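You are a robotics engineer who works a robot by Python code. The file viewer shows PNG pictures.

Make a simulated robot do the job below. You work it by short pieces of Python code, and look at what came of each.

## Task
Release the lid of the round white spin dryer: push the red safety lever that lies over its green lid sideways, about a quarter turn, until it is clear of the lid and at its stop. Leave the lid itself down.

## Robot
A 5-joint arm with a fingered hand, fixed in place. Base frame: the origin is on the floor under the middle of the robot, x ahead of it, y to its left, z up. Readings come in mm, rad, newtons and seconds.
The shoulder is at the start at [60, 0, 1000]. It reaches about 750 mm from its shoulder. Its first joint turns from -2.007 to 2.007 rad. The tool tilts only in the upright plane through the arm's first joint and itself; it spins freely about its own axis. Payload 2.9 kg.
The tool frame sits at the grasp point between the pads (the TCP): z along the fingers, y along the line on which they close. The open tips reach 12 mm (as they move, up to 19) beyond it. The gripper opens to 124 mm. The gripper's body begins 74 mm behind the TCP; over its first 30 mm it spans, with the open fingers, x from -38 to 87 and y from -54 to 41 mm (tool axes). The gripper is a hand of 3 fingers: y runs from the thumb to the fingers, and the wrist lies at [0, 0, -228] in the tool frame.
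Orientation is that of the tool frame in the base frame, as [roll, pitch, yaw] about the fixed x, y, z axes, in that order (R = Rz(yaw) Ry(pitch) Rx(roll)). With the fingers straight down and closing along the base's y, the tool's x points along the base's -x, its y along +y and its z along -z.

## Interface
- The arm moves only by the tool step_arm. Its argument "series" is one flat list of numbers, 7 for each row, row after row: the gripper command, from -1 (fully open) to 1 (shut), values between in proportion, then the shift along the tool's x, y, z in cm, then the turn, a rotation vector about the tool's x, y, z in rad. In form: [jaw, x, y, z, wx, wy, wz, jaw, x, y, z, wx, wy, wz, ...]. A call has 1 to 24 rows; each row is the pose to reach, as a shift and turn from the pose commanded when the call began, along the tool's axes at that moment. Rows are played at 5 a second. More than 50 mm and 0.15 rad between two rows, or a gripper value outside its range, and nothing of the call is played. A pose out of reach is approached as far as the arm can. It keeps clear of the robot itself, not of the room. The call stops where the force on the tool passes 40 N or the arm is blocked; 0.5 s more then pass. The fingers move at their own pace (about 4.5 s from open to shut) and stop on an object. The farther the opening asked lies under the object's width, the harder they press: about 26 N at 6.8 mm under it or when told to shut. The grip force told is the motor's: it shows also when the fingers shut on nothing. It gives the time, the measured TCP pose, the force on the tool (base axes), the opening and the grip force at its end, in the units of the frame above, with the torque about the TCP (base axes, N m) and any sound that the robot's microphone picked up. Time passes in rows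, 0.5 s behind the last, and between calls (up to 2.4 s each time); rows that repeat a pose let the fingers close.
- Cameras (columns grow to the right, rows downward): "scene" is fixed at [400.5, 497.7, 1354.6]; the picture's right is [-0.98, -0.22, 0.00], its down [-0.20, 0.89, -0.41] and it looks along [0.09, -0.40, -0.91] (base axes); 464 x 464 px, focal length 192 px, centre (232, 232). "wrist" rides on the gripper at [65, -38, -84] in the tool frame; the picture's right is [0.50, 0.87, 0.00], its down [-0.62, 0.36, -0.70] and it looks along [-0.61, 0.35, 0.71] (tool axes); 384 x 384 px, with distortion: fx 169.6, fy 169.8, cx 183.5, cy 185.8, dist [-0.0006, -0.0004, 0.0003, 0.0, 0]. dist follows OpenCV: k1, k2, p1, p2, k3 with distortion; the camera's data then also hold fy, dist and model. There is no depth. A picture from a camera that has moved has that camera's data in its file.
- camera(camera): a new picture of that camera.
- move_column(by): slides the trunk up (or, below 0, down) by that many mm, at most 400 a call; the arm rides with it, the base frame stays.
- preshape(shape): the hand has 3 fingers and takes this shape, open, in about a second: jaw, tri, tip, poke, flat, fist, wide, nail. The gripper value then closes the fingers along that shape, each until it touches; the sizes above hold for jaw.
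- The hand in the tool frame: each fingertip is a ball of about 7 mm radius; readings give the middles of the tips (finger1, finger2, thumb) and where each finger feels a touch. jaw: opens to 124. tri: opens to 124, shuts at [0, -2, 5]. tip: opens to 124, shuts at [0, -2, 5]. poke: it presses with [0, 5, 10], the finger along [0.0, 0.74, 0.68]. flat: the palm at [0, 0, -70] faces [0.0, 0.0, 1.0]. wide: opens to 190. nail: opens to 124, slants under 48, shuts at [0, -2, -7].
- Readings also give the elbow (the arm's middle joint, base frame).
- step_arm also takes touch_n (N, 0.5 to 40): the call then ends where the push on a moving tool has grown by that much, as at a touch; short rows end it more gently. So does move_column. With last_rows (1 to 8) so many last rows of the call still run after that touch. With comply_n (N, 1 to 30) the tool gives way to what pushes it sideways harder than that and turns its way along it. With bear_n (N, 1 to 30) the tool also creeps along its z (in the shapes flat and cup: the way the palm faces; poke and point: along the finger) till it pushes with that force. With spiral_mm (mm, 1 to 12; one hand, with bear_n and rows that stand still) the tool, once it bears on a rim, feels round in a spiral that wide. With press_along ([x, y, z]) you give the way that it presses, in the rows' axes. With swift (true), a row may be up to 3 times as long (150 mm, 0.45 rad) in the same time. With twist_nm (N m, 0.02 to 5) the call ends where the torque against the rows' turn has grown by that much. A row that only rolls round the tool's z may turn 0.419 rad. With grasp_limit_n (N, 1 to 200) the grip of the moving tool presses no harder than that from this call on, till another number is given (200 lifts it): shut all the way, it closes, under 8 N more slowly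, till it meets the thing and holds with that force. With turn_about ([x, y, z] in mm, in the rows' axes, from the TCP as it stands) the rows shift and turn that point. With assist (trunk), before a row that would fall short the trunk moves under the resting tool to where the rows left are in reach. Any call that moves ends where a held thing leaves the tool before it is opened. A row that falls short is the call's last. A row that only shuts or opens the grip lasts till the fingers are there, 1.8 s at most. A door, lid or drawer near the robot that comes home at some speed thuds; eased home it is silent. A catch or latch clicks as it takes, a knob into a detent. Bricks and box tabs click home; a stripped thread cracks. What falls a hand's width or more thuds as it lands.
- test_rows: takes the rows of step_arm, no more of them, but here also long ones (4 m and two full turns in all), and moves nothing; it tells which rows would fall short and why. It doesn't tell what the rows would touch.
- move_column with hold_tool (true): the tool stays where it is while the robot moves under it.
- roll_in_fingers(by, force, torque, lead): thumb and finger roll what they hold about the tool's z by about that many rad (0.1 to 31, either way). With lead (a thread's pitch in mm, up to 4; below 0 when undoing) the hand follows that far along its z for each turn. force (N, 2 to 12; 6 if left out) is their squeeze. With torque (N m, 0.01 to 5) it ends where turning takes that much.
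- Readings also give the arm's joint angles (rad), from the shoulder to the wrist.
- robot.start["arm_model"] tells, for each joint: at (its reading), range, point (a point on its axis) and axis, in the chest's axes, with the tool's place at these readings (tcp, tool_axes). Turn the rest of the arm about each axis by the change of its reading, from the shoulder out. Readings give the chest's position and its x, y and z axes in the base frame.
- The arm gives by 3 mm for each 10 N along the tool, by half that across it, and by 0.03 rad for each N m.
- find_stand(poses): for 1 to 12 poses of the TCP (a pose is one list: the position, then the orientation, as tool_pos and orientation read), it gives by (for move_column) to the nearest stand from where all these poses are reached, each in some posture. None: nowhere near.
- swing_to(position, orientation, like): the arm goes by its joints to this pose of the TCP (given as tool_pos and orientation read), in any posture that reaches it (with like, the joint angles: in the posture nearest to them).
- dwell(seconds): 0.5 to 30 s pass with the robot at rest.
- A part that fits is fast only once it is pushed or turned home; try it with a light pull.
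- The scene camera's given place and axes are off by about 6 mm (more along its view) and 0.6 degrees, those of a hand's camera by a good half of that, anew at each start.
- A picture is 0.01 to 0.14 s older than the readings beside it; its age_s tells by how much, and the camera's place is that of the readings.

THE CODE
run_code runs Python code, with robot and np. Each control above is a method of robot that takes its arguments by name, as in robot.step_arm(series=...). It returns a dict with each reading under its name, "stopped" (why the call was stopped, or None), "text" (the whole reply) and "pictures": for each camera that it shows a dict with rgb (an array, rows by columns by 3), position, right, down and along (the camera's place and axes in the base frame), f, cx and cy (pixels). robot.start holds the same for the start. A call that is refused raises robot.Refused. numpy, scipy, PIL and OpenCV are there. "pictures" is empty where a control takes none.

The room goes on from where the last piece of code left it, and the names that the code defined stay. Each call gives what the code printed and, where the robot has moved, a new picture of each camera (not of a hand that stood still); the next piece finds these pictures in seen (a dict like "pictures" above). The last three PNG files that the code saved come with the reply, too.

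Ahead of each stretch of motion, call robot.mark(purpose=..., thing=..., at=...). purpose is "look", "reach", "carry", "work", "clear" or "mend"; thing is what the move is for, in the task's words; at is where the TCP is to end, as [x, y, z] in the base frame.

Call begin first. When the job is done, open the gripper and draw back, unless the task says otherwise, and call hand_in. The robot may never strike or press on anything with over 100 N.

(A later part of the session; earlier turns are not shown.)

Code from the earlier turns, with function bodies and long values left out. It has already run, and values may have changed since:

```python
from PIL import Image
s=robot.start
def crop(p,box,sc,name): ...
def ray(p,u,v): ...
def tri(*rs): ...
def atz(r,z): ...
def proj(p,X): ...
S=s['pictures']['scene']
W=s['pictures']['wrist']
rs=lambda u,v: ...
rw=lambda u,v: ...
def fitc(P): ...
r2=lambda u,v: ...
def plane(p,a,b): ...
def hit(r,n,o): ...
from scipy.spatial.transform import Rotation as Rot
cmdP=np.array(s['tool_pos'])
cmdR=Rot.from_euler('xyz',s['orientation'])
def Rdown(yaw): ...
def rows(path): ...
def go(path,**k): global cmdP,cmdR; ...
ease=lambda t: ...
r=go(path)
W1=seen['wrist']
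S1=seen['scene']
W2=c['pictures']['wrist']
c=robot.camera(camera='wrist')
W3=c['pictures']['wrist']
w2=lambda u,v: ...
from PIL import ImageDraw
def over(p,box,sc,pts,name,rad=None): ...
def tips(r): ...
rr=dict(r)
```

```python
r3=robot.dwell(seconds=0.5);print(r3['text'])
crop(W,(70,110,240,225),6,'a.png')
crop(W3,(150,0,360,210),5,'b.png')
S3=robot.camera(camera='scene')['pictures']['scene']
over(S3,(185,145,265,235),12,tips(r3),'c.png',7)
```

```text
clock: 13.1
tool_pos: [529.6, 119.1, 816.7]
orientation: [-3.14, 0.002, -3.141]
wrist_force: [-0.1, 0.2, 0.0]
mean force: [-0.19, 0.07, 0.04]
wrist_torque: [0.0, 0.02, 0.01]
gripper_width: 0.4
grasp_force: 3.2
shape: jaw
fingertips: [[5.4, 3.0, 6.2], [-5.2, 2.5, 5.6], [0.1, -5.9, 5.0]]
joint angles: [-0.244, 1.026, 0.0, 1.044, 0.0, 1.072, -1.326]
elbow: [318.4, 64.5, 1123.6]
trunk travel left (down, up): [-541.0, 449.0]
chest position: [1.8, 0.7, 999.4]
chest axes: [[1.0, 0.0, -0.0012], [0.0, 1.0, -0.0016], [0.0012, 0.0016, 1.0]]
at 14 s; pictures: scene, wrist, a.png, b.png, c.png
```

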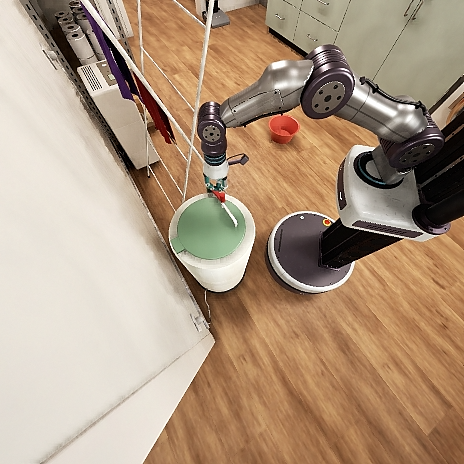

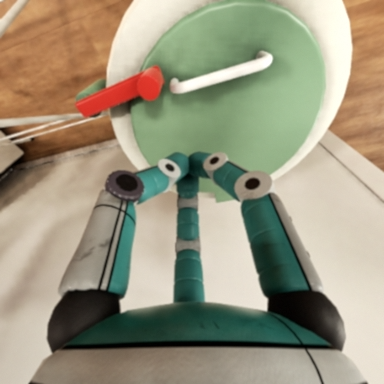

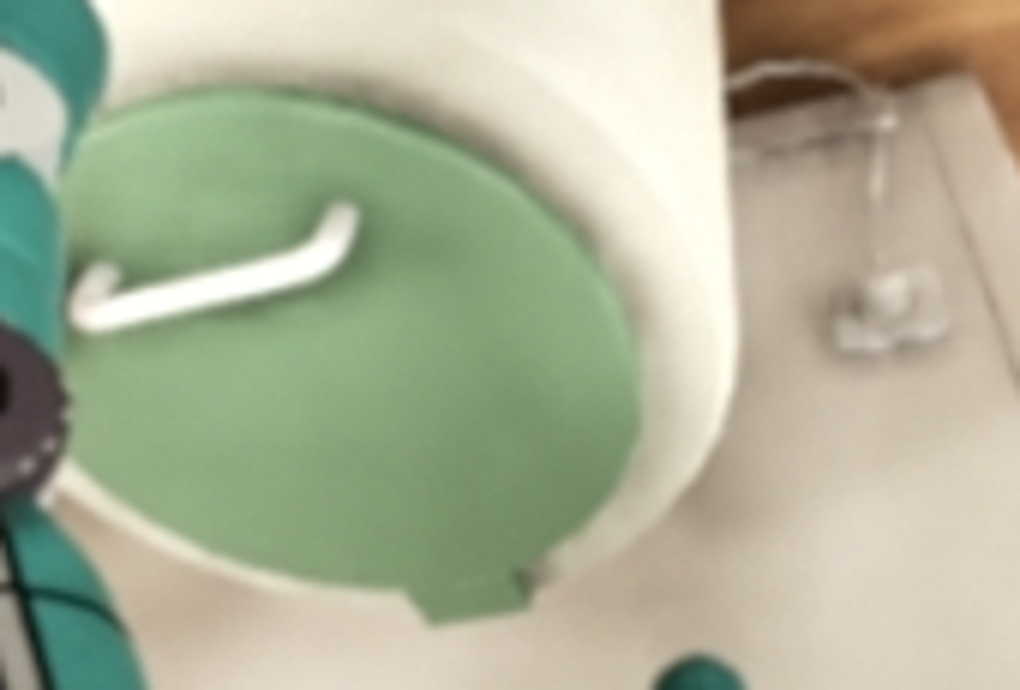

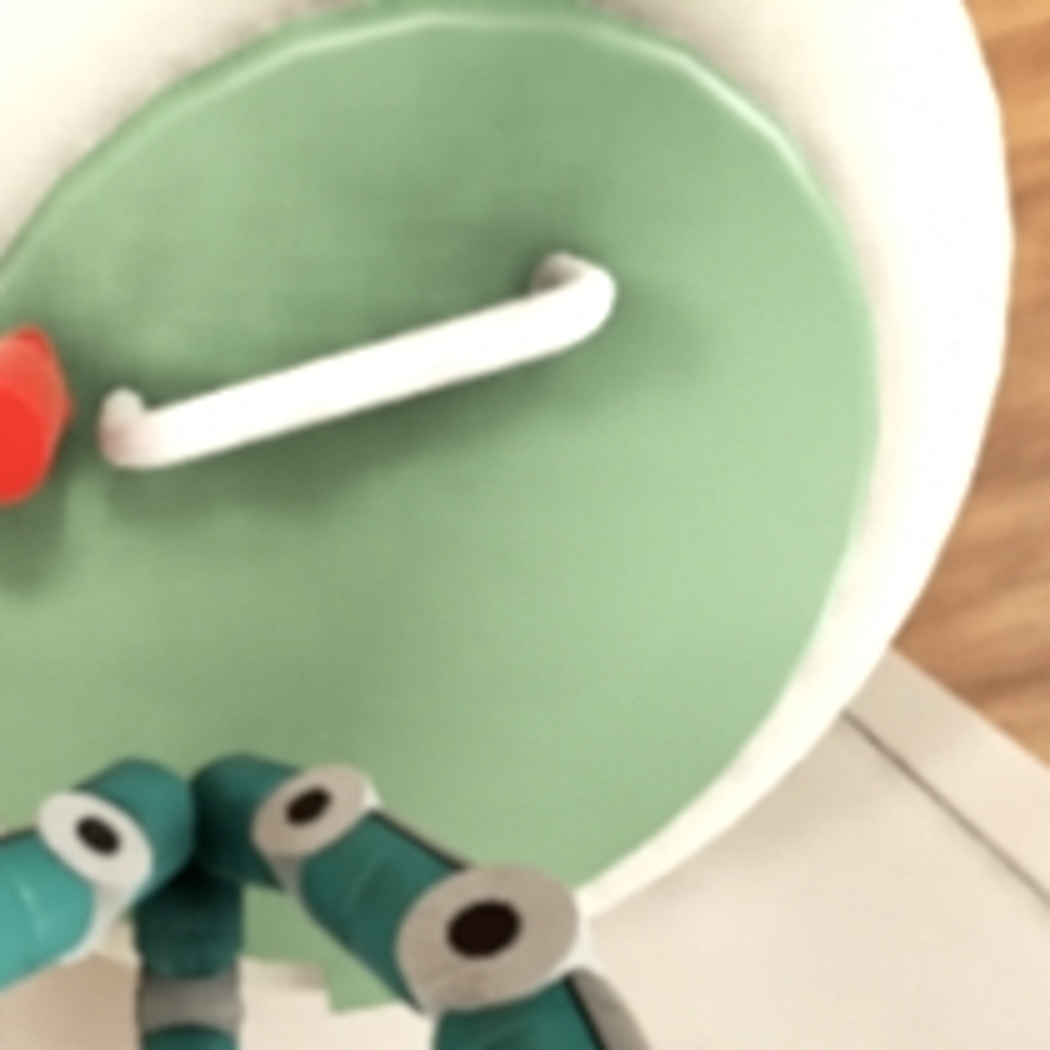

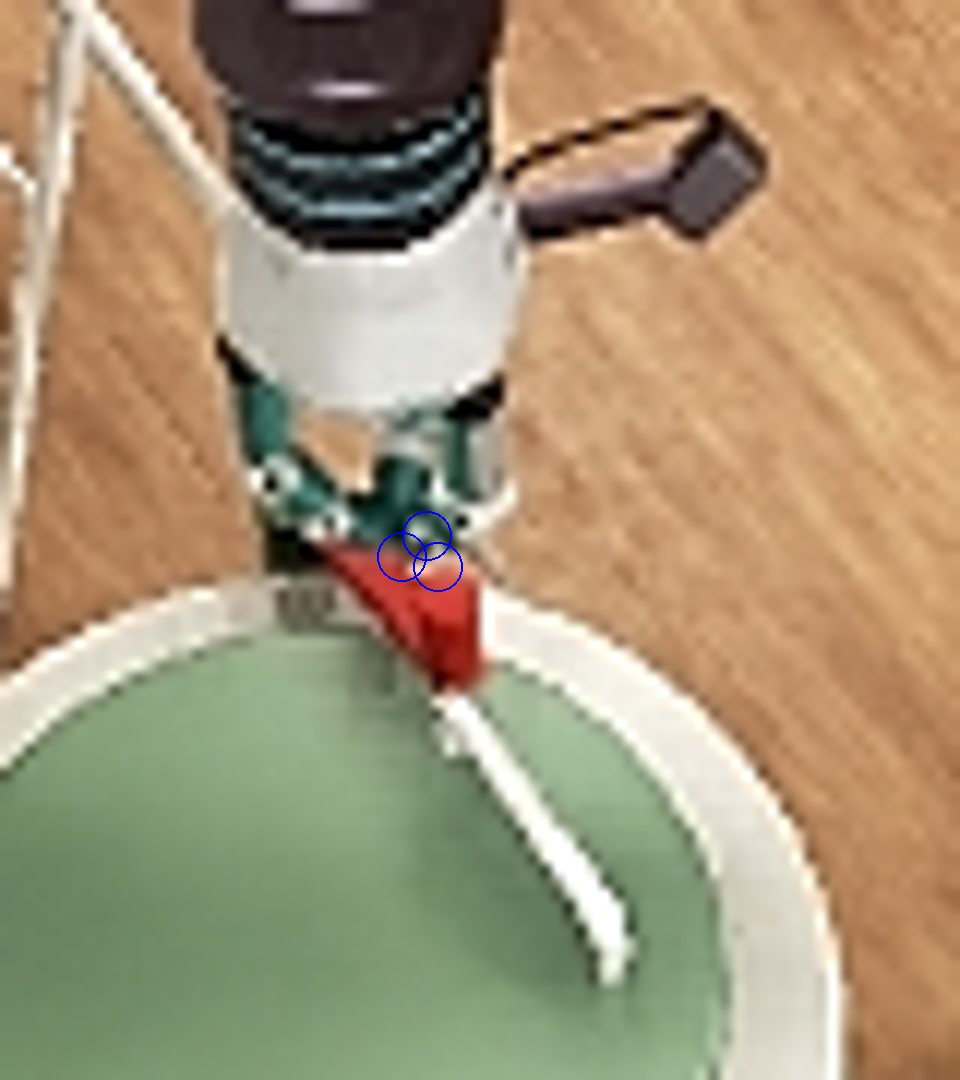

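```python
from scipy.optimize import least_squares
def corr(p,x):
    A=np.c_[p['right'],p['down'],p['along']]
    B=A@Rot.from_rotvec(x[3:6]).as_matrix()
    q=dict(p);q['position']=p['position']+A@x[:3];q['right'],q['down'],q['along']=B.T
    return q
px=lambda u,v,sc,ox,oy:np.array([u/sc+ox-.5,v/sc+oy-.5])
known=[] # cam,kind,X,uv,sig
t0=tips(s);t3=tips(r3)
known+=[(W,0,t0[0],px(872,141,3,20,70),2),(W,0,t0[1],px(499,472,3,20,70),1),(W,0,t0[2],px(145,140,3,20,70),2)]
known+=[(W3,0,t3[0],px(548,335,8,130,120),1.5),(W3,0,t3[2],px(385,342,8,130,120),1.5)]
known+=[(S,1,t0[0],px(620,718,10,260,160),1),(S,1,t0[1],px(147,615,10,260,160),1),(S3,1,t3.mean(0),px(392,528,12,185,145),1.5)]
obs={
'foot1':[(S,1,px(738,965,18,195,172)),(W,0,px(345,215,6,70,110)),(W3,0,px(558,278,5,150,0))],
'top1':[(S,1,px(738,915,18,195,172)),(W,0,px(322,258,6,70,110)),(W3,0,px(575,313,5,150,0))],
'top2':[(S,1,px(500,575,18,195,172)),(W,0,px(88,318,6,70,110)),(W3,0,px(132,442,5,150,0))],
'foot2':[(S,1,px(498,628,18,195,172)),(W,0,px(105,277,6,70,110)),(W3,0,px(124,410,5,150,0))],
'h1':[(S,1,px(143,567,7,150,160)),(W,0,px(432,628,6,70,110)),(W3,0,px(331,1013,5,150,0))],
'h2':[(S,1,px(193,655,7,150,160)),(W,0,px(531,607,6,70,110))],
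'knob':[(S,1,px(492,410,18,195,172)),(W3,0,px(668,305,8,65,50))],
'c1':[(S,1,px(268,180,18,195,172)),(W3,0,px(85,445,8,65,50))],
'c2':[(S,1,px(208,225,18,195,172)),(W3,0,px(160,543,8,65,50))],
}
def ba():
    names=list(obs)
    def res(x):
        o=[x[:3]/[3.5,3.5,6],x[3:6]/.006,x[6:9]/[6,6,10],x[9:12]/.0105]
        for p,k,X,uv,sg in known:o.append((proj(corr(p,x[6*k:6*k+6]),X)-uv)/sg)
        for i,n in enumerate(names):
            for p,k,uv in obs[n]:o.append((proj(corr(p,x[6*k:6*k+6]),x[12+3*i:15+3*i])-uv)/.7)
        return np.concatenate(o)
    x0=np.r_[np.zeros(12),np.concatenate([tri(*[ray(p,*uv) for p,k,uv in obs[n]])[0] for n in names])]
    f=least_squares(res,x0,x_scale='jac');x=f.x
    sd=np.sqrt(np.diag(np.linalg.inv(f.jac.T@f.jac)))
    np.set_printoptions(suppress=True,precision=3)
    print(x[:12],f.cost*2,len(f.fun)-len(x));print(f.fun.round(1))
    for i,n in enumerate(names):print(n,x[12+3*i:15+3*i].round(1),sd[12+3*i:15+3*i].round(1))
    return x
X=ba()
```

```text
[-1.73   4.107  9.647  0.005 -0.003 -0.     1.825 -0.269 16.475 -0.008
  0.007 -0.001] 61.38383116004322 35
[-0.5  1.2  1.6  0.8 -0.5 -0.   0.3 -0.   1.6 -0.8  0.6 -0.1 -2.  -2.9
  0.6 -1.6 -0.  -2.3 -0.5  3.2  1.9  3.5 -0.3 -0.7  0.4  0.4  0.2 -0.4
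 -0.   0.  -0.   0.   0.  -0.  -1.2 -0.4  0.1 -0.2  0.1 -0.1  0.1  0.3
 -0.5 -0.4  0.2  0.2  0.5 -0.2  0.1 -0.2 -0.   0.2  0.2  0.1 -0.1 -0.6
 -0.   0.5 -0.1 -0.2  0.2 -0.1  0.1  0.1 -0.   0.   0.4  0.7 -0.2  0.2
  0.1  0.2 -0.1  0. ]
foot1 [453.8 169.2 661.5] [1.1 1.4 2.3]
top1 [457.8 168.1 684.3] [1.  1.3 2.1]
top2 [522.3 101.4 688.4] [1.1 1.  3.1]
foot2 [523.2  98.6 663.9] [1.2 1.1 3.3]
h1 [683.8 284.8 654.2] [2.7 2.3 3.3]
h2 [642.  325.3 653.5] [3.9 2.4 4.9]
knob [529.2  75.9 713.6] [1.9 0.9 5.8]
c1 [600.8   5.7 681.3] [4.6 3.  8. ]
c2 [614.   16.2 676.4] [4.5 2.4 7.3]
at 14 s; pictures: none, as the robot has not moved
```

```python
def report(X):
    Wc=corr(W3,X[:6]);Sc=corr(S,X[6:12])
    w=lambda u,v:ray(Wc,*px(u,v,8,65,50))
    kz=X[12+3*6+2]
    print('knob',fitc(np.array([atz(w(*p),kz) for p in [(580,280),(600,222),(650,202),(720,230),(757,310),(735,385),(680,408),(610,368)]]))[:2])
    for z in (670,675,680,685):
        print(z,[atz(w(*p),z)[:2].round(1) for p in [(85,445),(160,543),(742,135),(797,255)]],
          'knobbase edge',atz(w(712,143),z)[:2].round(1),'post',[atz(w(*p),z-10)[:2].round(1) for p in [(86,395),(100,365),(140,350),(200,345),(240,533),(285,508)]])
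report(X)
k0=known;known=[(p,k,Y,uv,sg*(4 if k==0 else 1.5)) for p,k,Y,uv,sg in k0]
X2=ba();report(X2)
```

```text
knob (array([529.45 ,  76.129]), np.float64(10.751395417172567))
670 [array([607.4,   1.8]), array([618.1,  14.3]), array([518.3,  75.2]), array([527.5,  87.9])] knobbase edge [521.2  72. ] post [array([605. ,  -2.6]), array([599.1,  -1.2]), array([593.6,   4.1]), array([588.1,  12.1]), array([615.8,  23. ]), array([607.5,  28.8])]
675 [array([604.4,   3.6]), array([614.8,  15.8]), array([517.2,  75.4]), array([526.3,  87.8])] knobbase edge [520.1  72.3] post [array([602.2,  -0.8]), array([596.4,   0.6]), array([591. ,   5.7]), array([585.6,  13.6]), array([612.8,  24.2]), array([604.7,  30. ])]
680 [array([601.4,   5.4]), array([611.6,  17.4]), array([516.2,  75.6]), array([525. ,  87.7])] knobbase edge [519.   72.5] post [array([599.4,   1.1]), array([593.7,   2.4]), array([588.4,   7.4]), array([583.1,  15.2]), array([609.7,  25.5]), array([601.8,  31.1])]
685 [array([598.4,   7.2]), array([608.3,  18.9]), array([515.2,  75.7]), array([523.8,  87.6])] knobbase edge [517.9  72.7] post [array([596.5,   2.9]), array([591. ,   4.2]), array([585.8,   9.1]), array([580.7,  16.7]), array([606.6,  26.8]), array([598.9,  32.3])]
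[-1.789  3.881  7.199  0.002 -0.002  0.003  1.407  0.097 16.369 -0.007
  0.009  0.001] 15.154251552936525 35
[-0.5  1.1  1.2  0.4 -0.3  0.5  0.2  0.   1.6 -0.7  0.8  0.1 -1.  -0.5
  0.1 -0.6  0.3 -0.3 -0.2  0.9  0.5  1.  -0.4 -0.5  0.1  0.3  0.  -0.2
  0.1  0.   0.   0.1 -0.  -0.  -1.  -0.4  0.2 -0.1  0.1 -0.1  0.2  0.2
 -0.4 -0.4  0.1  0.2  0.5 -0.2  0.1 -0.2 -0.1  0.2  0.1  0.1 -0.1 -0.5
  0.   0.4 -0.1 -0.2  0.2 -0.1  0.1  0.1 -0.   0.   0.4  0.7 -0.2  0.1
  0.1  0.2 -0.   0. ]
foot1 [452.4 169.2 663. ] [2.  2.  3.2]
top1 [456.4 168.  685.9] [1.9 1.9 3.1]
top2 [520.9 101.1 689.5] [2.  1.8 3.8]
foot2 [521.8  98.4 665. ] [2.  1.9 4. ]
h1 [682.4 284.4 656.5] [3.3 2.8 4.3]
h2 [640.6 325.  655.8] [4.5 2.9 5.7]
knob [527.9  75.4 714.2] [2.4 1.8 6.1]
c1 [599.4   5.2 682.3] [4.9 3.3 8.2]
c2 [612.6  15.7 677.5] [4.8 2.8 7.6]
knob (array([528.226,  75.687]), np.float64(10.812940455051878))
670 [array([606.6,   0.9]), array([617.4,  13.5]), array([517.1,  74.9]), array([526.4,  87.7])] knobbase edge [520.   71.7] post [array([604.1,  -3.4]), array([598.2,  -1.9]), array([592.6,   3.3]), array([587.1,  11.4]), array([615.1,  22.3]), array([606.8,  28.2])]
675 [array([603.6,   2.7]), array([614.1,  15. ]), array([516. ,  75.1]), array([525.1,  87.6])] knobbase edge [518.9  71.9] post [array([601.3,  -1.6]), array([595.5,  -0.2]), array([590.1,   5. ]), array([584.7,  12.9]), array([612. ,  23.5]), array([603.9,  29.3])]
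680 [array([600.6,   4.5]), array([610.9,  16.5]), array([515. ,  75.2]), array([523.9,  87.5])] knobbase edge [517.8  72.2] post [array([598.5,   0.2]), array([592.8,   1.6]), array([587.5,   6.6]), array([582.2,  14.4]), array([609. ,  24.8]), array([601. ,  30.5])]
685 [array([597.6,   6.3]), array([607.6,  18.1]), array([514. ,  75.4]), array([522.7,  87.3])] knobbase edge [516.7  72.4] post [array([595.7,   2. ]), array([590.1,   3.4]), array([584.9,   8.3]), array([579.7,  15.9]), array([605.9,  26.1]), array([598.1,  31.6])]
at 14 s; pictures: none, as the robot has not moved
```

```python
d2r=np.pi/180
u=lambda a:np.array([np.cos(a*d2r),np.sin(a*d2r)])
K=np.array([528.7,75.9])
tgt=np.r_[K+34*u(50),707]
N=10;path=[]
for i in range(1,N+1):
    e=ease(i/N);e2=ease(min(1,i/7))
    p=cmdP+(tgt-cmdP)*[e2,e2,e]
    path.append((1,p,Rdown(20*d2r*e2)))
robot.mark(purpose='reach',thing='red safety lever',at=tgt.tolist())
r4=go(path)
```

```text
clock: 16.1
tool_pos: [548.1, 101.8, 707.2]
orientation: [-3.139, -0.003, -2.79]
wrist_force: [0.9, 0.9, -0.9]
wrist_torque: [0.02, 0.01, -0.02]
gripper_width: 0.4
grasp_force: 3.0
shape: jaw
fingertips: [[5.2, 2.7, 4.9], [-4.5, 3.3, 4.6], [0.1, -5.9, 5.0]]
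joint angles: [-0.204, 1.328, 0.0, 0.848, 0.0, 0.965, -1.719]
elbow: [347.4, 60.9, 1039.6]
joints allow a turn about the tool's z of: [4.712, -1.222]
trunk travel left (down, up): [-541.0, 449.0]
chest position: [1.9, 0.7, 999.4]
chest axes: [[1.0, 0.0, -0.0013], [0.0, 1.0, -0.0016], [0.0013, 0.0016, 1.0]]
at 16 s; pictures: scene, wrist
```

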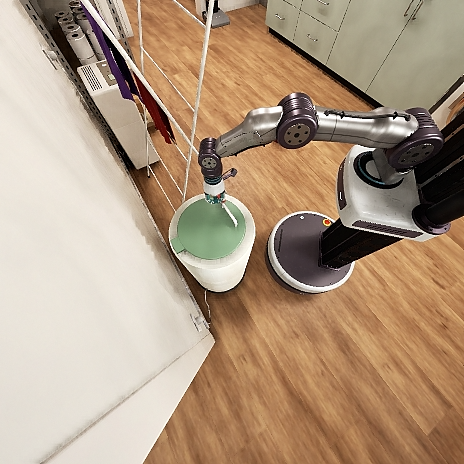

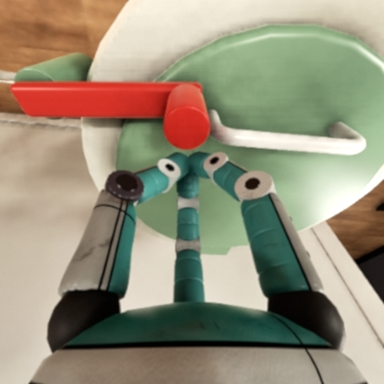

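```python
W4=seen['wrist']
crop(W4,(0,35,130,135),8,'a.png')
crop(W4,(140,65,380,265),5,'b.png')
```

```text
at 16 s; pictures: a.png, b.png
```

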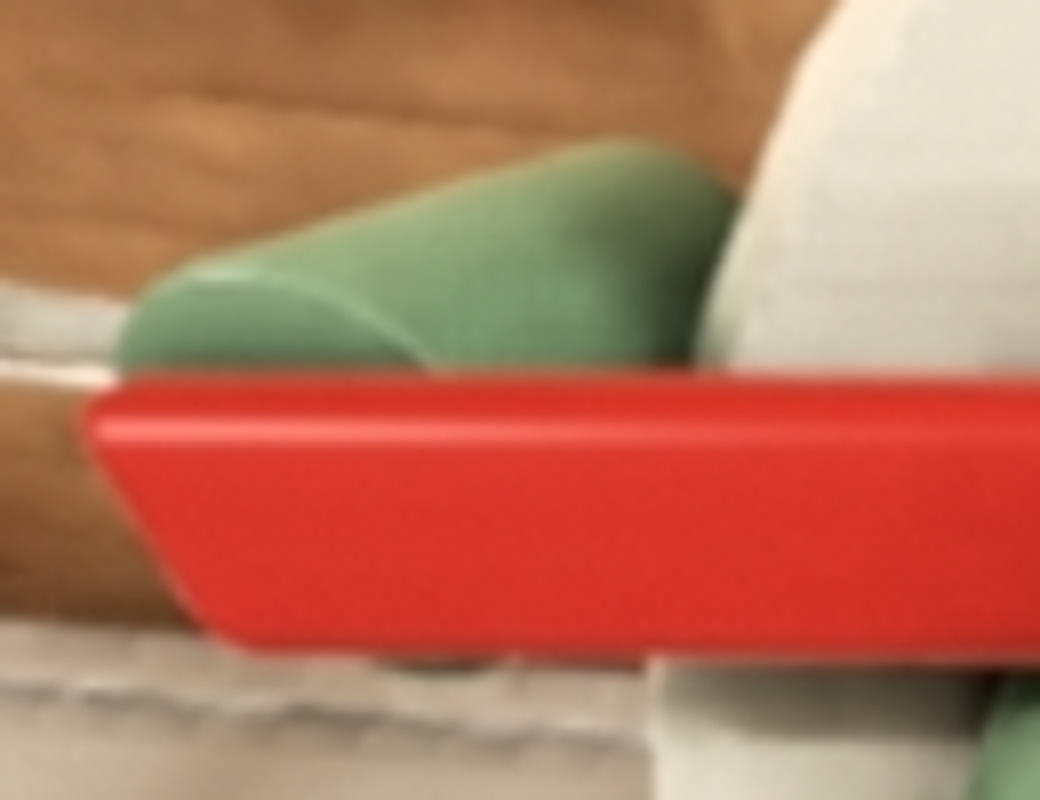

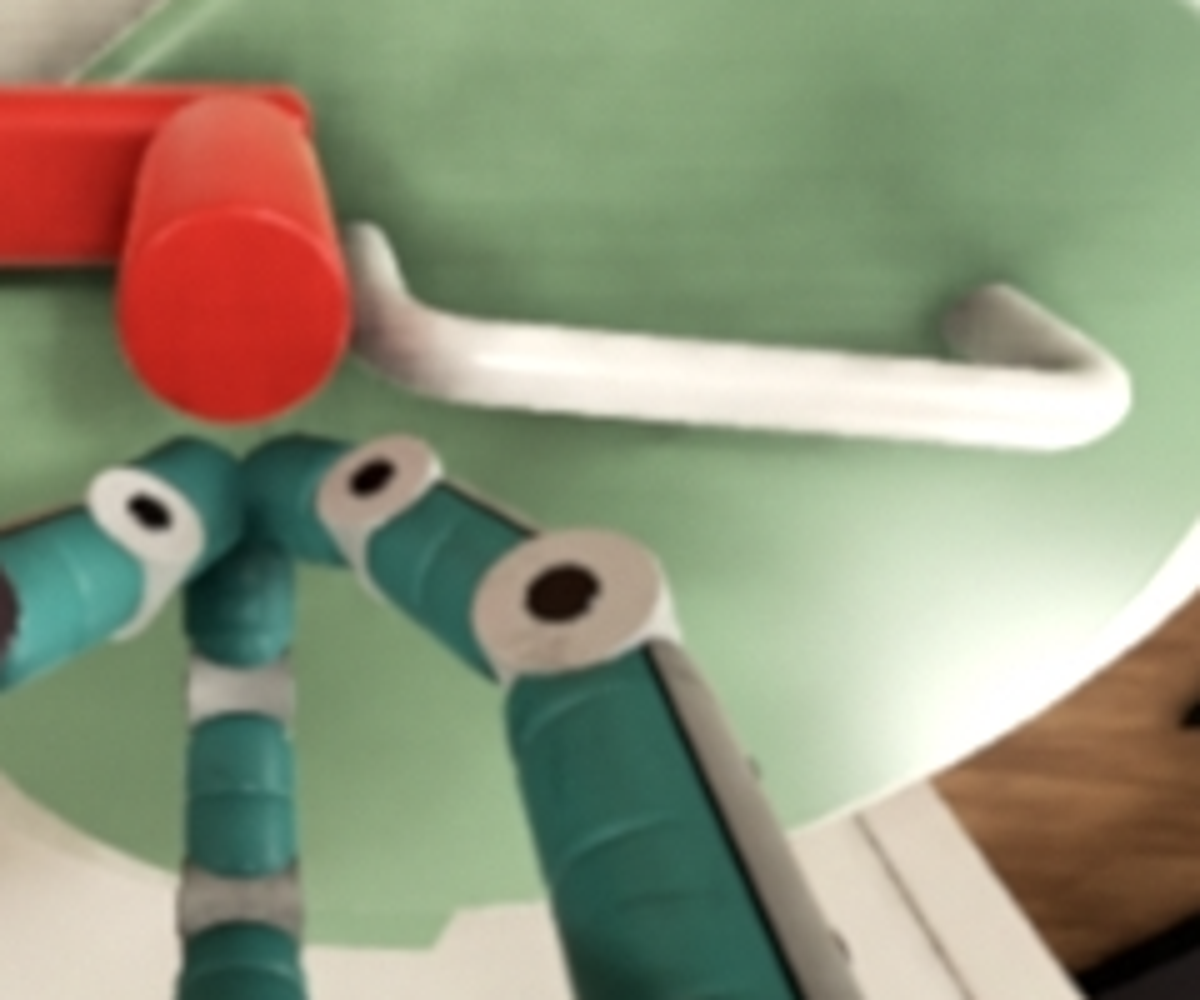

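```python
pa=lambda a,b:px(a,b,8,0,35);pb=lambda a,b:px(a,b,5,140,65)
obs['knob'].append((W4,0,pb(234,325)));obs['c1'].append((W4,0,pa(75,425)));obs['c2'].append((W4,0,pa(225,657)))
obs['foot1'].append((W4,0,pb(990,322)));obs['h2'].append((W4,0,pb(432,950)))
X3=ba()
Wc=corr(W4,X3[:6]);kz=X3[12+18+2]
print('knob',fitc(np.array([atz(ray(Wc,*pb(*p)),kz) for p in [(118,310),(150,240),(235,210),(320,245),(351,310),(315,393),(232,424),(150,390)]]))[:2])
for z in (668,672,676):
    print(z,fitc(np.array([atz(ray(Wc,*pa(*p)),z) for p in [(115,360),(150,292),(230,270),(320,290),(390,330),(432,370),(440,676),(490,662)]])))
```

```text
[-0.501  3.273  5.98  -0.002 -0.002  0.004  1.644 -0.292 17.339 -0.008
  0.009  0.002] 20.70547959802259 45
[-0.1  0.9  1.  -0.3 -0.3  0.6  0.3 -0.   1.7 -0.7  0.8  0.2 -1.5 -0.4
 -0.2 -0.7  0.2 -0.1 -0.6  0.9  0.1  1.  -0.4 -0.5  0.   0.3 -0.1 -0.2
  0.1 -0.2 -0.3  0.7  0.6  0.9  0.  -0.9 -1.  -0.4  0.  -0.3  0.1 -0.
  0.3  0.2 -0.5 -0.5  0.2  0.3  0.6 -0.2  0.1 -0.3 -0.   0.3 -0.   0.
 -0.2 -0.8  0.1  0.5 -0.1 -0.3  0.2  0.2  0.  -0.1  0.4 -0.1  0.1  0.1
 -0.  -0.  -0.   1.  -0.5 -0.4  0.   0.2  0.2  0.2  0.4  0.2 -0.2 -0.1]
foot1 [451.9 170.1 666.1] [1.4 1.5 2.4]
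top1 [455.6 168.7 687.2] [1.5 1.6 3. ]
top2 [519.7 102.  691.1] [1.7 1.4 3.6]
foot2 [520.8  99.4 666.7] [1.7 1.5 3.8]
h1 [681.  284.7 659.1] [3.  2.5 3.8]
h2 [638.5 325.4 660.2] [2.1 2.6 3. ]
knob [526.4  76.4 716.3] [1.3 1.3 2.7]
c1 [600.7   4.2 678.7] [3.2 1.7 4.4]
c2 [610.7  17.4 679.4] [3.  1.5 4. ]
knob (array([526.459,  76.482]), np.float64(10.482963923273582))
668 (array([598.922,  15.568]), np.float64(15.26237959930857), array([-0.024, -0.082, -0.036,  0.182,  0.182, -0.251,  0.187, -0.165]))
672 (array([595.814,  16.626]), np.float64(14.761224241099885), array([-0.023, -0.079, -0.035,  0.176,  0.176, -0.243,  0.181, -0.16 ]))
676 (array([592.706,  17.684]), np.float64(14.260068882909977), array([-0.022, -0.076, -0.034,  0.17 ,  0.17 , -0.235,  0.175, -0.155]))
at 16 s; pictures: none, as the robot has not moved
```

```python
C=np.array([596.5,17.]);RL=92.;th0=139.6
def pose(a):
    psi=20+min(a,90)*50/90
    xy=C+(RL+1.0*min(a,90)/90)*u(th0+a)-22*u(210+psi)
    return (1,np.r_[xy,707.5],Rdown(psi*d2r))
path=[pose(a) for a in np.arange(0,72.1,4)]
print(robot.test_rows(series=rows(path))['text'])
robot.mark(purpose='work',thing='red safety lever',at=path[-1][1].round(1).tolist())
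r5=go(path,touch_n=12)
print(path[-1][1])
```

```text
every row is in reach
fingertips at the last pose, as now bent (base frame): [[511.0, -13.0, 703.0], [516.0, -4.0, 703.0], [521.0, -13.0, 703.0]]
clock: 23.8
tool_pos: [514.1, -9.6, 707.0]
orientation: [3.137, -0.003, -2.092]
wrist_force: [0.9, 2.4, -0.2]
wrist_torque: [0.0, 0.01, 0.03]
gripper_width: 0.4
grasp_force: 3.4
shape: jaw
fingertips: [[5.2, 2.7, 4.9], [-4.5, 3.3, 4.6], [0.1, -5.9, 5.0]]
joint angles: [0.024, 1.161, 0.0, 1.269, 0.0, 0.716, -2.644]
elbow: [342.5, -6.7, 1085.5]
joints allow a turn about the tool's z of: [5.585, -0.349]
trunk travel left (down, up): [-541.0, 449.0]
chest position: [2.0, 0.4, 999.4]
chest axes: [[1.0, 0.0, -0.0014], [0.0, 1.0, -0.0013], [0.0014, 0.0013, 1.0]]
[517.46   -9.626 707.5  ]
at 24 s; pictures: scene, wrist
```

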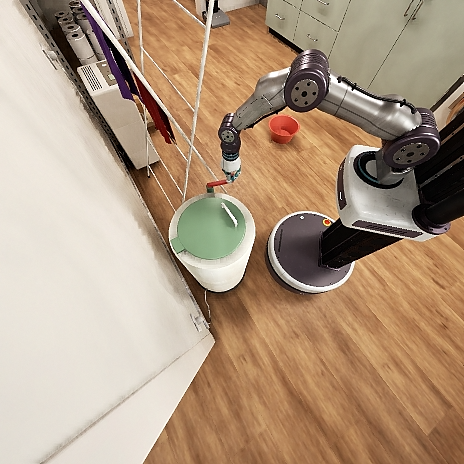

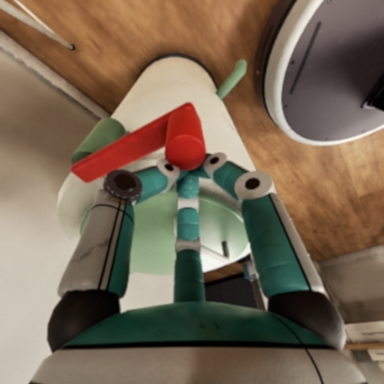

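```python
W5=seen['wrist'];Wc=corr(W5,X3[:6])
a,b=atz(ray(Wc,71,168),679),atz(ray(Wc,191,103),679)
print('bar angle',np.degrees(np.arctan2(*(b-a)[1::-1]))%360-th0,'knob',atz(ray(Wc,185,151),716.3))
path=[pose(a) for a in 72+np.cumsum([2.5,2.5,2,2,1.5,1.5]+[1.1]*18)]
t=robot.test_rows(series=rows(path))['text'];print(t)
robot.mark(purpose='work',thing='red safety lever',at=pose(90)[1].round(1).tolist())
if 'every row' in t: r6=go(path,touch_n=5)
```

```text
bar angle 67.7792797752324 knob [514.235 -31.437 716.3  ]
every row is in reach
fingertips at the last pose, as now bent (base frame): [[545.0, -49.0, 702.0], [549.0, -39.0, 702.0], [555.0, -47.0, 702.0]]
clock: 27.5
tool_pos: [532.3, -34.0, 708.5]
orientation: [3.133, -0.004, -1.922]
wrist_force: [-3.0, 2.8, 1.4]
wrist_torque: [-0.03, -0.01, -0.02]
gripper_width: 0.4
grasp_force: 21.3
shape: jaw
fingertips: [[3.5, 1.8, 4.2], [-3.5, 1.7, 5.9], [-0.3, -4.0, 4.1]]
touch: [[17.3, 3.0, -6.9], -, -]
joint angles: [0.073, 1.225, 0.0, 1.103, 0.0, 0.82, -2.864]
elbow: [346.4, -22.9, 1069.5]
joints allow a turn about the tool's z of: [5.76, 0.0]
trunk travel left (down, up): [-541.0, 449.0]
chest position: [1.4, 0.5, 999.4]
chest axes: [[1.0, 0.0, -0.0008], [0.0, 1.0, -0.0014], [0.0008, 0.0014, 1.0]]
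stopped in row 16: the force on the tool changed by as much as was asked; the commanded pose now lies on the row's line, as far along as the tool got
at 27 s; pictures: scene, wrist
```

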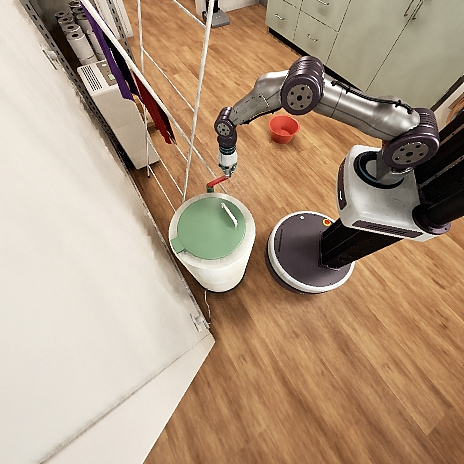

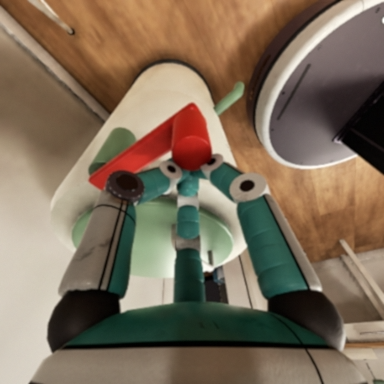

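```python
W6=seen['wrist'];S6=seen['scene']
def edge(p,us,v0,v1):
    im=p['rgb'].astype(float);red=(im[...,0]-im[...,1])/(im[...,0]+im[...,1]+1)
    Wc=corr(p,X3[:6]);P=[]
    for uu in us:
        col=red[v0:v1,uu];idx=np.where(col>.42)[0]
        if len(idx)<4: continue
        k=idx[-1];v=v0+k+(col[k]-.42)/(col[k]-col[k+1])
        k=idx[0];vt=v0+k-(col[k]-.42)/(col[k]-col[k-1])
        P.append(atz(ray(Wc,uu,vt),677)[:2])
    P=np.array(P);d=np.linalg.svd(P-P.mean(0))[2][0];d*=np.sign(d@(P[-1]-P[0]))
    return np.degrees(np.arctan2(d[1],d[0]))%360,np.abs(np.cross(P-P.mean(0),d)).max()
print(edge(W4,range(95,150),70,130),edge(W5,range(130,165),100,170),edge(W6,range(138,175),100,180))
crop(W6,(70,85,270,225),5,'a.png');crop(W5,(60,85,260,225),5,'b.png')
print(atz(ray(corr(W6,X3[:6]),191.5,152),716.3))
```

```text
(np.float64(139.4283295465755), np.float64(0.06374990328716734)) (np.float64(207.08823052229735), np.float64(0.1988666814970088)) (np.float64(224.63474188312858), np.float64(0.08411944901238222))
[532.454 -54.718 716.3  ]
at 27 s; pictures: a.png, b.png
```

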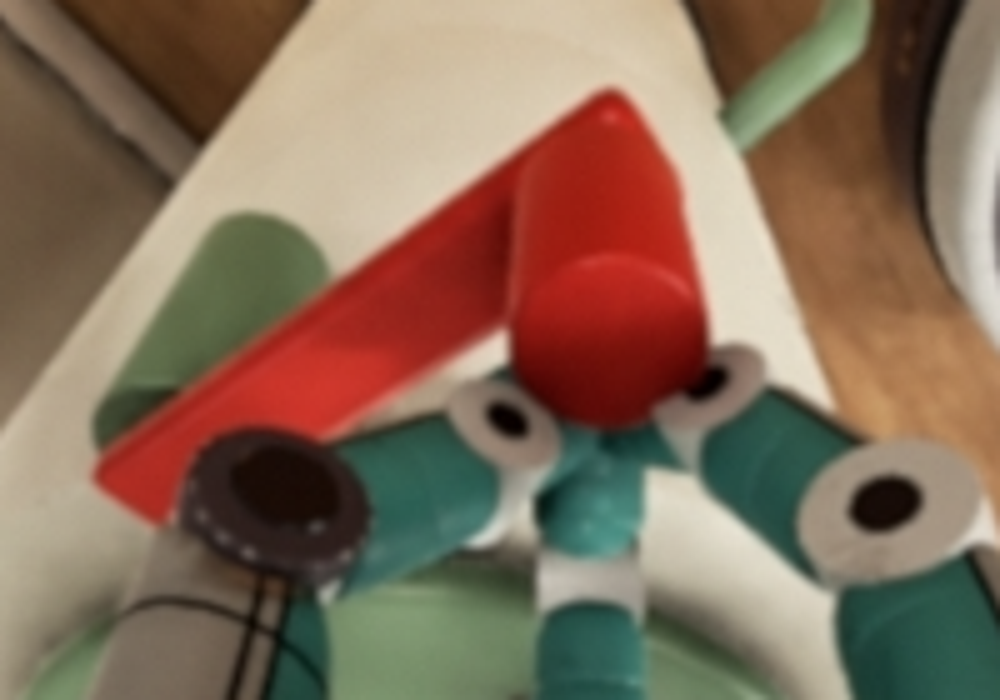

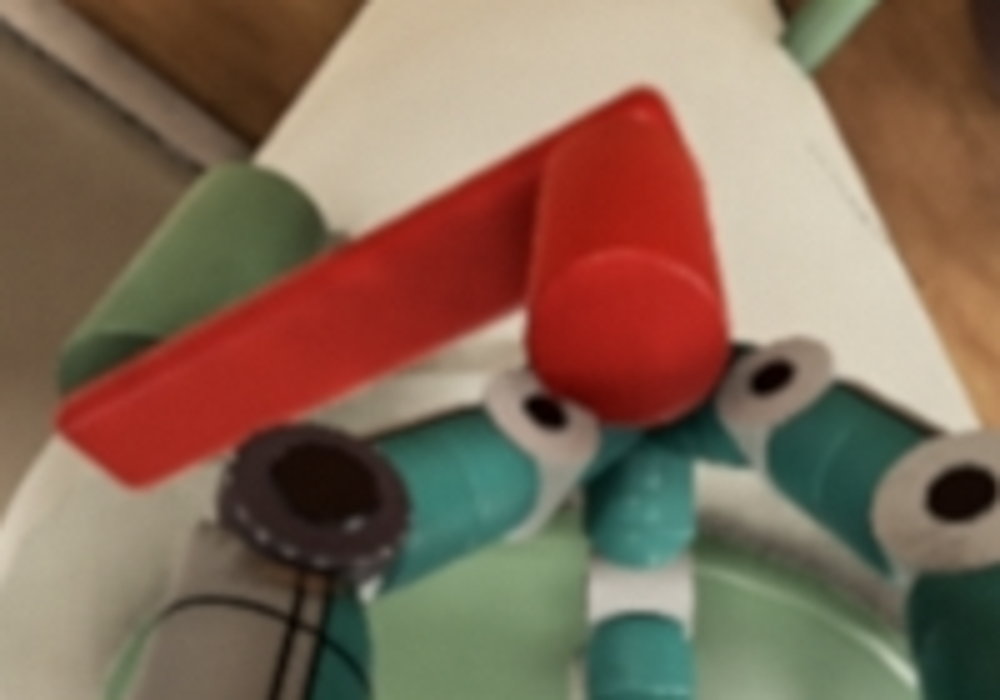

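```python
p0=cmdP.copy();R0=cmdR
path=[(1,p0+np.r_[u(305)*d,0],R0) for d in np.arange(1,9.1,1.0)]
robot.mark(purpose='work',thing='red safety lever',at=path[-1][1].round(1).tolist())
r7=go(path,touch_n=6)
W7=robot.camera(camera='wrist')['pictures']['wrist']
print(edge(W7,range(140,177),95,180));crop(W7,(70,85,270,225),5,'a.png')
```

```text
clock: 29.0
tool_pos: [532.6, -34.2, 708.6]
orientation: [3.137, -0.002, -1.924]
wrist_force: [-4.0, 3.8, 0.6]
wrist_torque: [0.02, -0.02, -0.03]
gripper_width: 0.4
grasp_force: 26.2
shape: jaw
fingertips: [[3.5, 1.8, 4.2], [-3.5, 1.7, 5.9], [-0.3, -4.0, 4.1]]
touch: [[17.2, 3.0, -7.5], -, -]
joint angles: [0.073, 1.222, 0.0, 1.11, 0.0, 0.812, -2.864]
elbow: [346.6, -23.6, 1070.0]
joints allow a turn about the tool's z of: [5.76, 0.0]
trunk travel left (down, up): [-541.0, 449.0]
chest position: [1.3, 0.6, 999.3]
chest axes: [[1.0, -0.0002, -0.0007], [0.0002, 1.0, -0.0016], [0.0007, 0.0016, 1.0]]
stopped in row 5: the force on the tool changed by as much as was asked; the commanded pose now lies on the row's line, as far along as the tool got
(np.float64(224.78065463914066), np.float64(0.06803942797362694))
at 29 s; pictures: scene, wrist, a.png
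```

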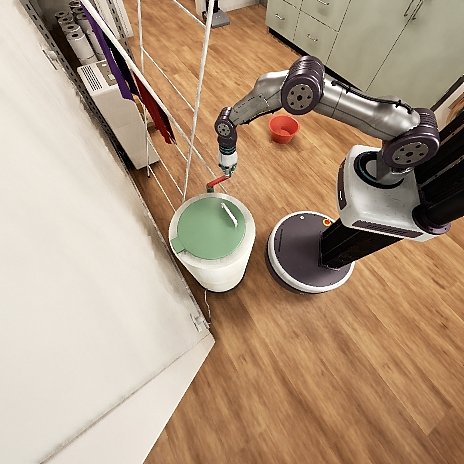

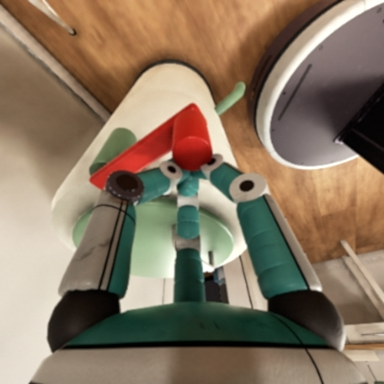

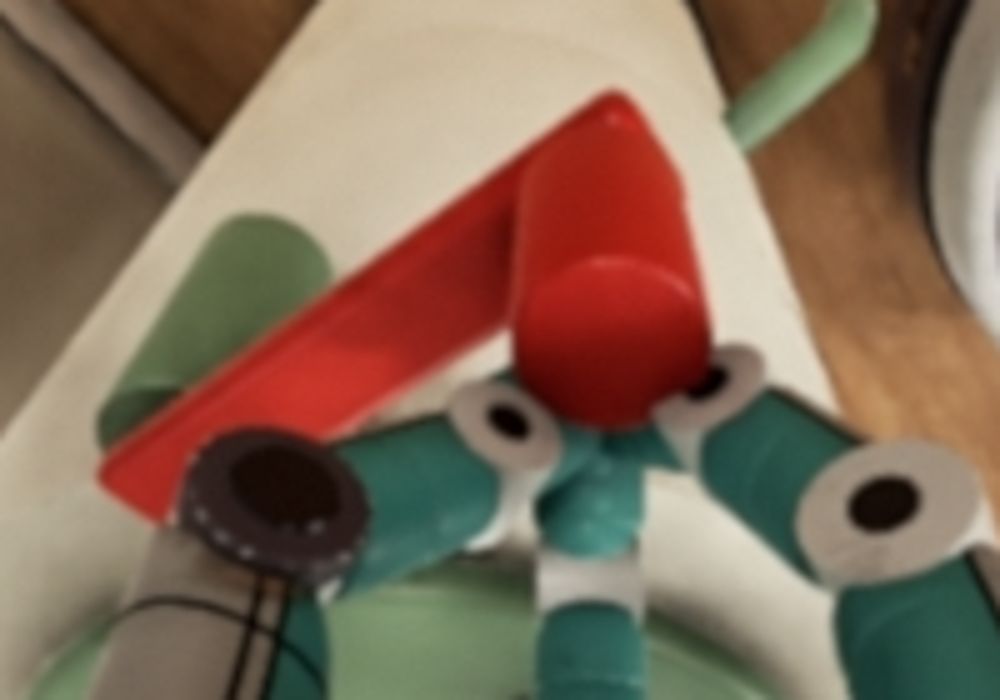

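```python
p0=cmdP.copy();R0=cmdR
offs=[(-2,5,0),(-5,13,5),(-9,21,18),(-15,28,38),(-24,34,62),(-36,40,88),(-48,45,110),(-59,49,128),(-66,52,139),(-69,53,143)]
path=[(1 if i<4 else -1,p0+np.array(o),R0) for i,o in enumerate(offs)]
t=robot.test_rows(series=rows(path))['text'];print(t)
robot.mark(purpose='clear',thing='red safety lever',at=path[-1][1].round(1).tolist())
if 'every row' in t: r8=go(path)
```

```text
every row is in reach
fingertips at the last pose, as now bent (base frame): [[461.0, 15.0, 845.0], [463.0, 22.0, 845.0], [468.0, 16.0, 846.0]]
clock: 31.3
tool_pos: [462.9, 19.2, 849.7]
orientation: [3.14, -0.001, -1.922]
wrist_force: [-0.3, 0.2, -1.0]
wrist_torque: [-0.04, 0.04, -0.02]
gripper_width: 123.8
grasp_force: 0.0
shape: jaw
fingertips: [[60.0, 33.7, 4.7], [-58.5, 34.1, 4.7], [0.2, -68.9, 4.9]]
joint angles: [-0.044, 0.691, 0.0, 1.606, 0.0, 0.843, -2.749]
elbow: [268.7, 8.8, 1206.5]
joints allow a turn about the tool's z of: [5.76, -0.175]
trunk travel left (down, up): [-541.0, 449.0]
chest position: [1.4, 0.3, 999.4]
chest axes: [[1.0, 0.0, -0.0008], [0.0, 1.0, -0.0012], [0.0008, 0.0012, 1.0]]
at 31 s; pictures: scene, wrist
```

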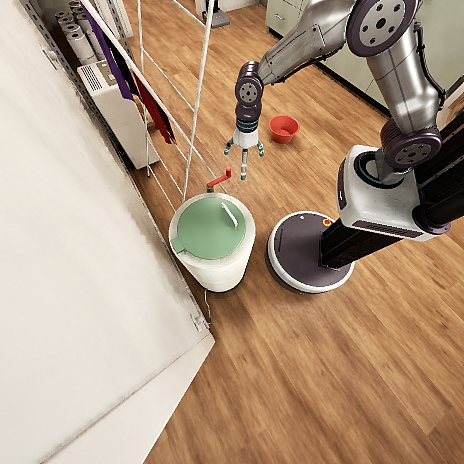

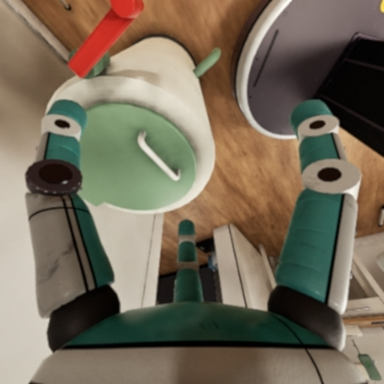

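```python
W8=seen['wrist'];S8=seen['scene']
print(edge(W8,range(74,104),5,85))
box=(150,150,290,300)
im=np.hstack([S['rgb'][150:300,150:290],S8['rgb'][150:300,150:290]])
Image.fromarray(im).resize((280*4,600),Image.BICUBIC).save('a.png')
crop(W8,(40,0,240,220),4,'b.png')
```

```text
(np.float64(224.57266446338082), np.float64(0.40978215699710985))
at 31 s; pictures: a.png, b.png
```

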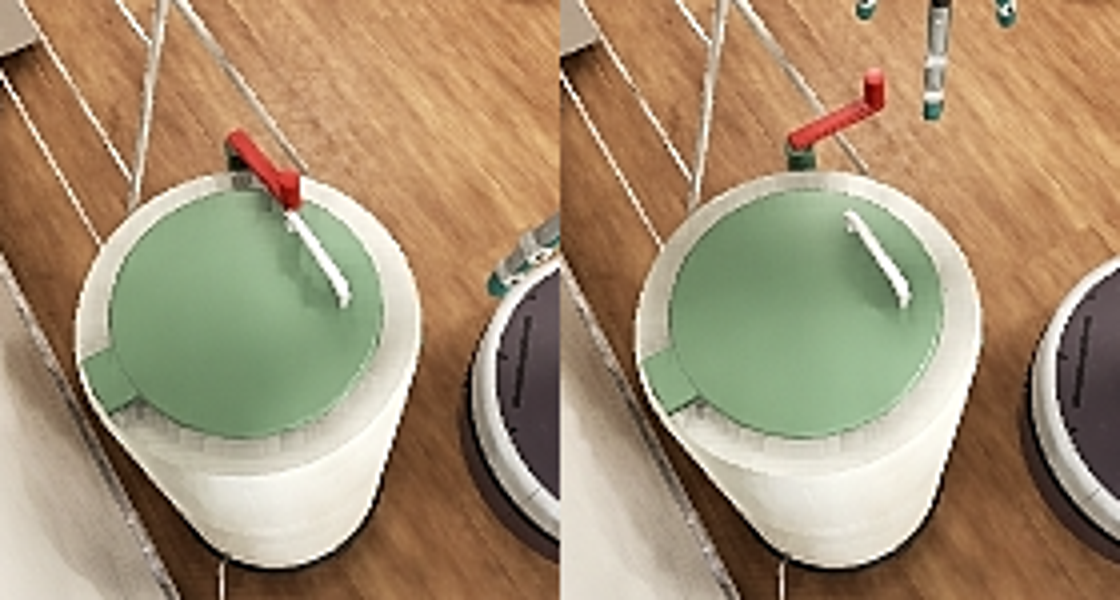

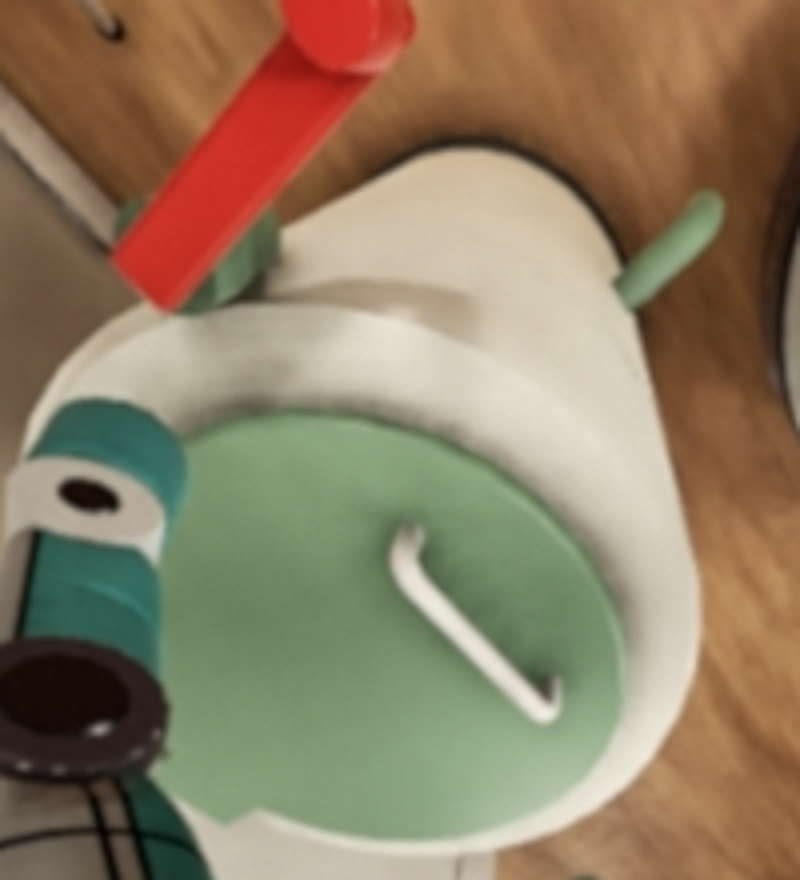

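Request:
hand_in()

```text
Handed in.
```

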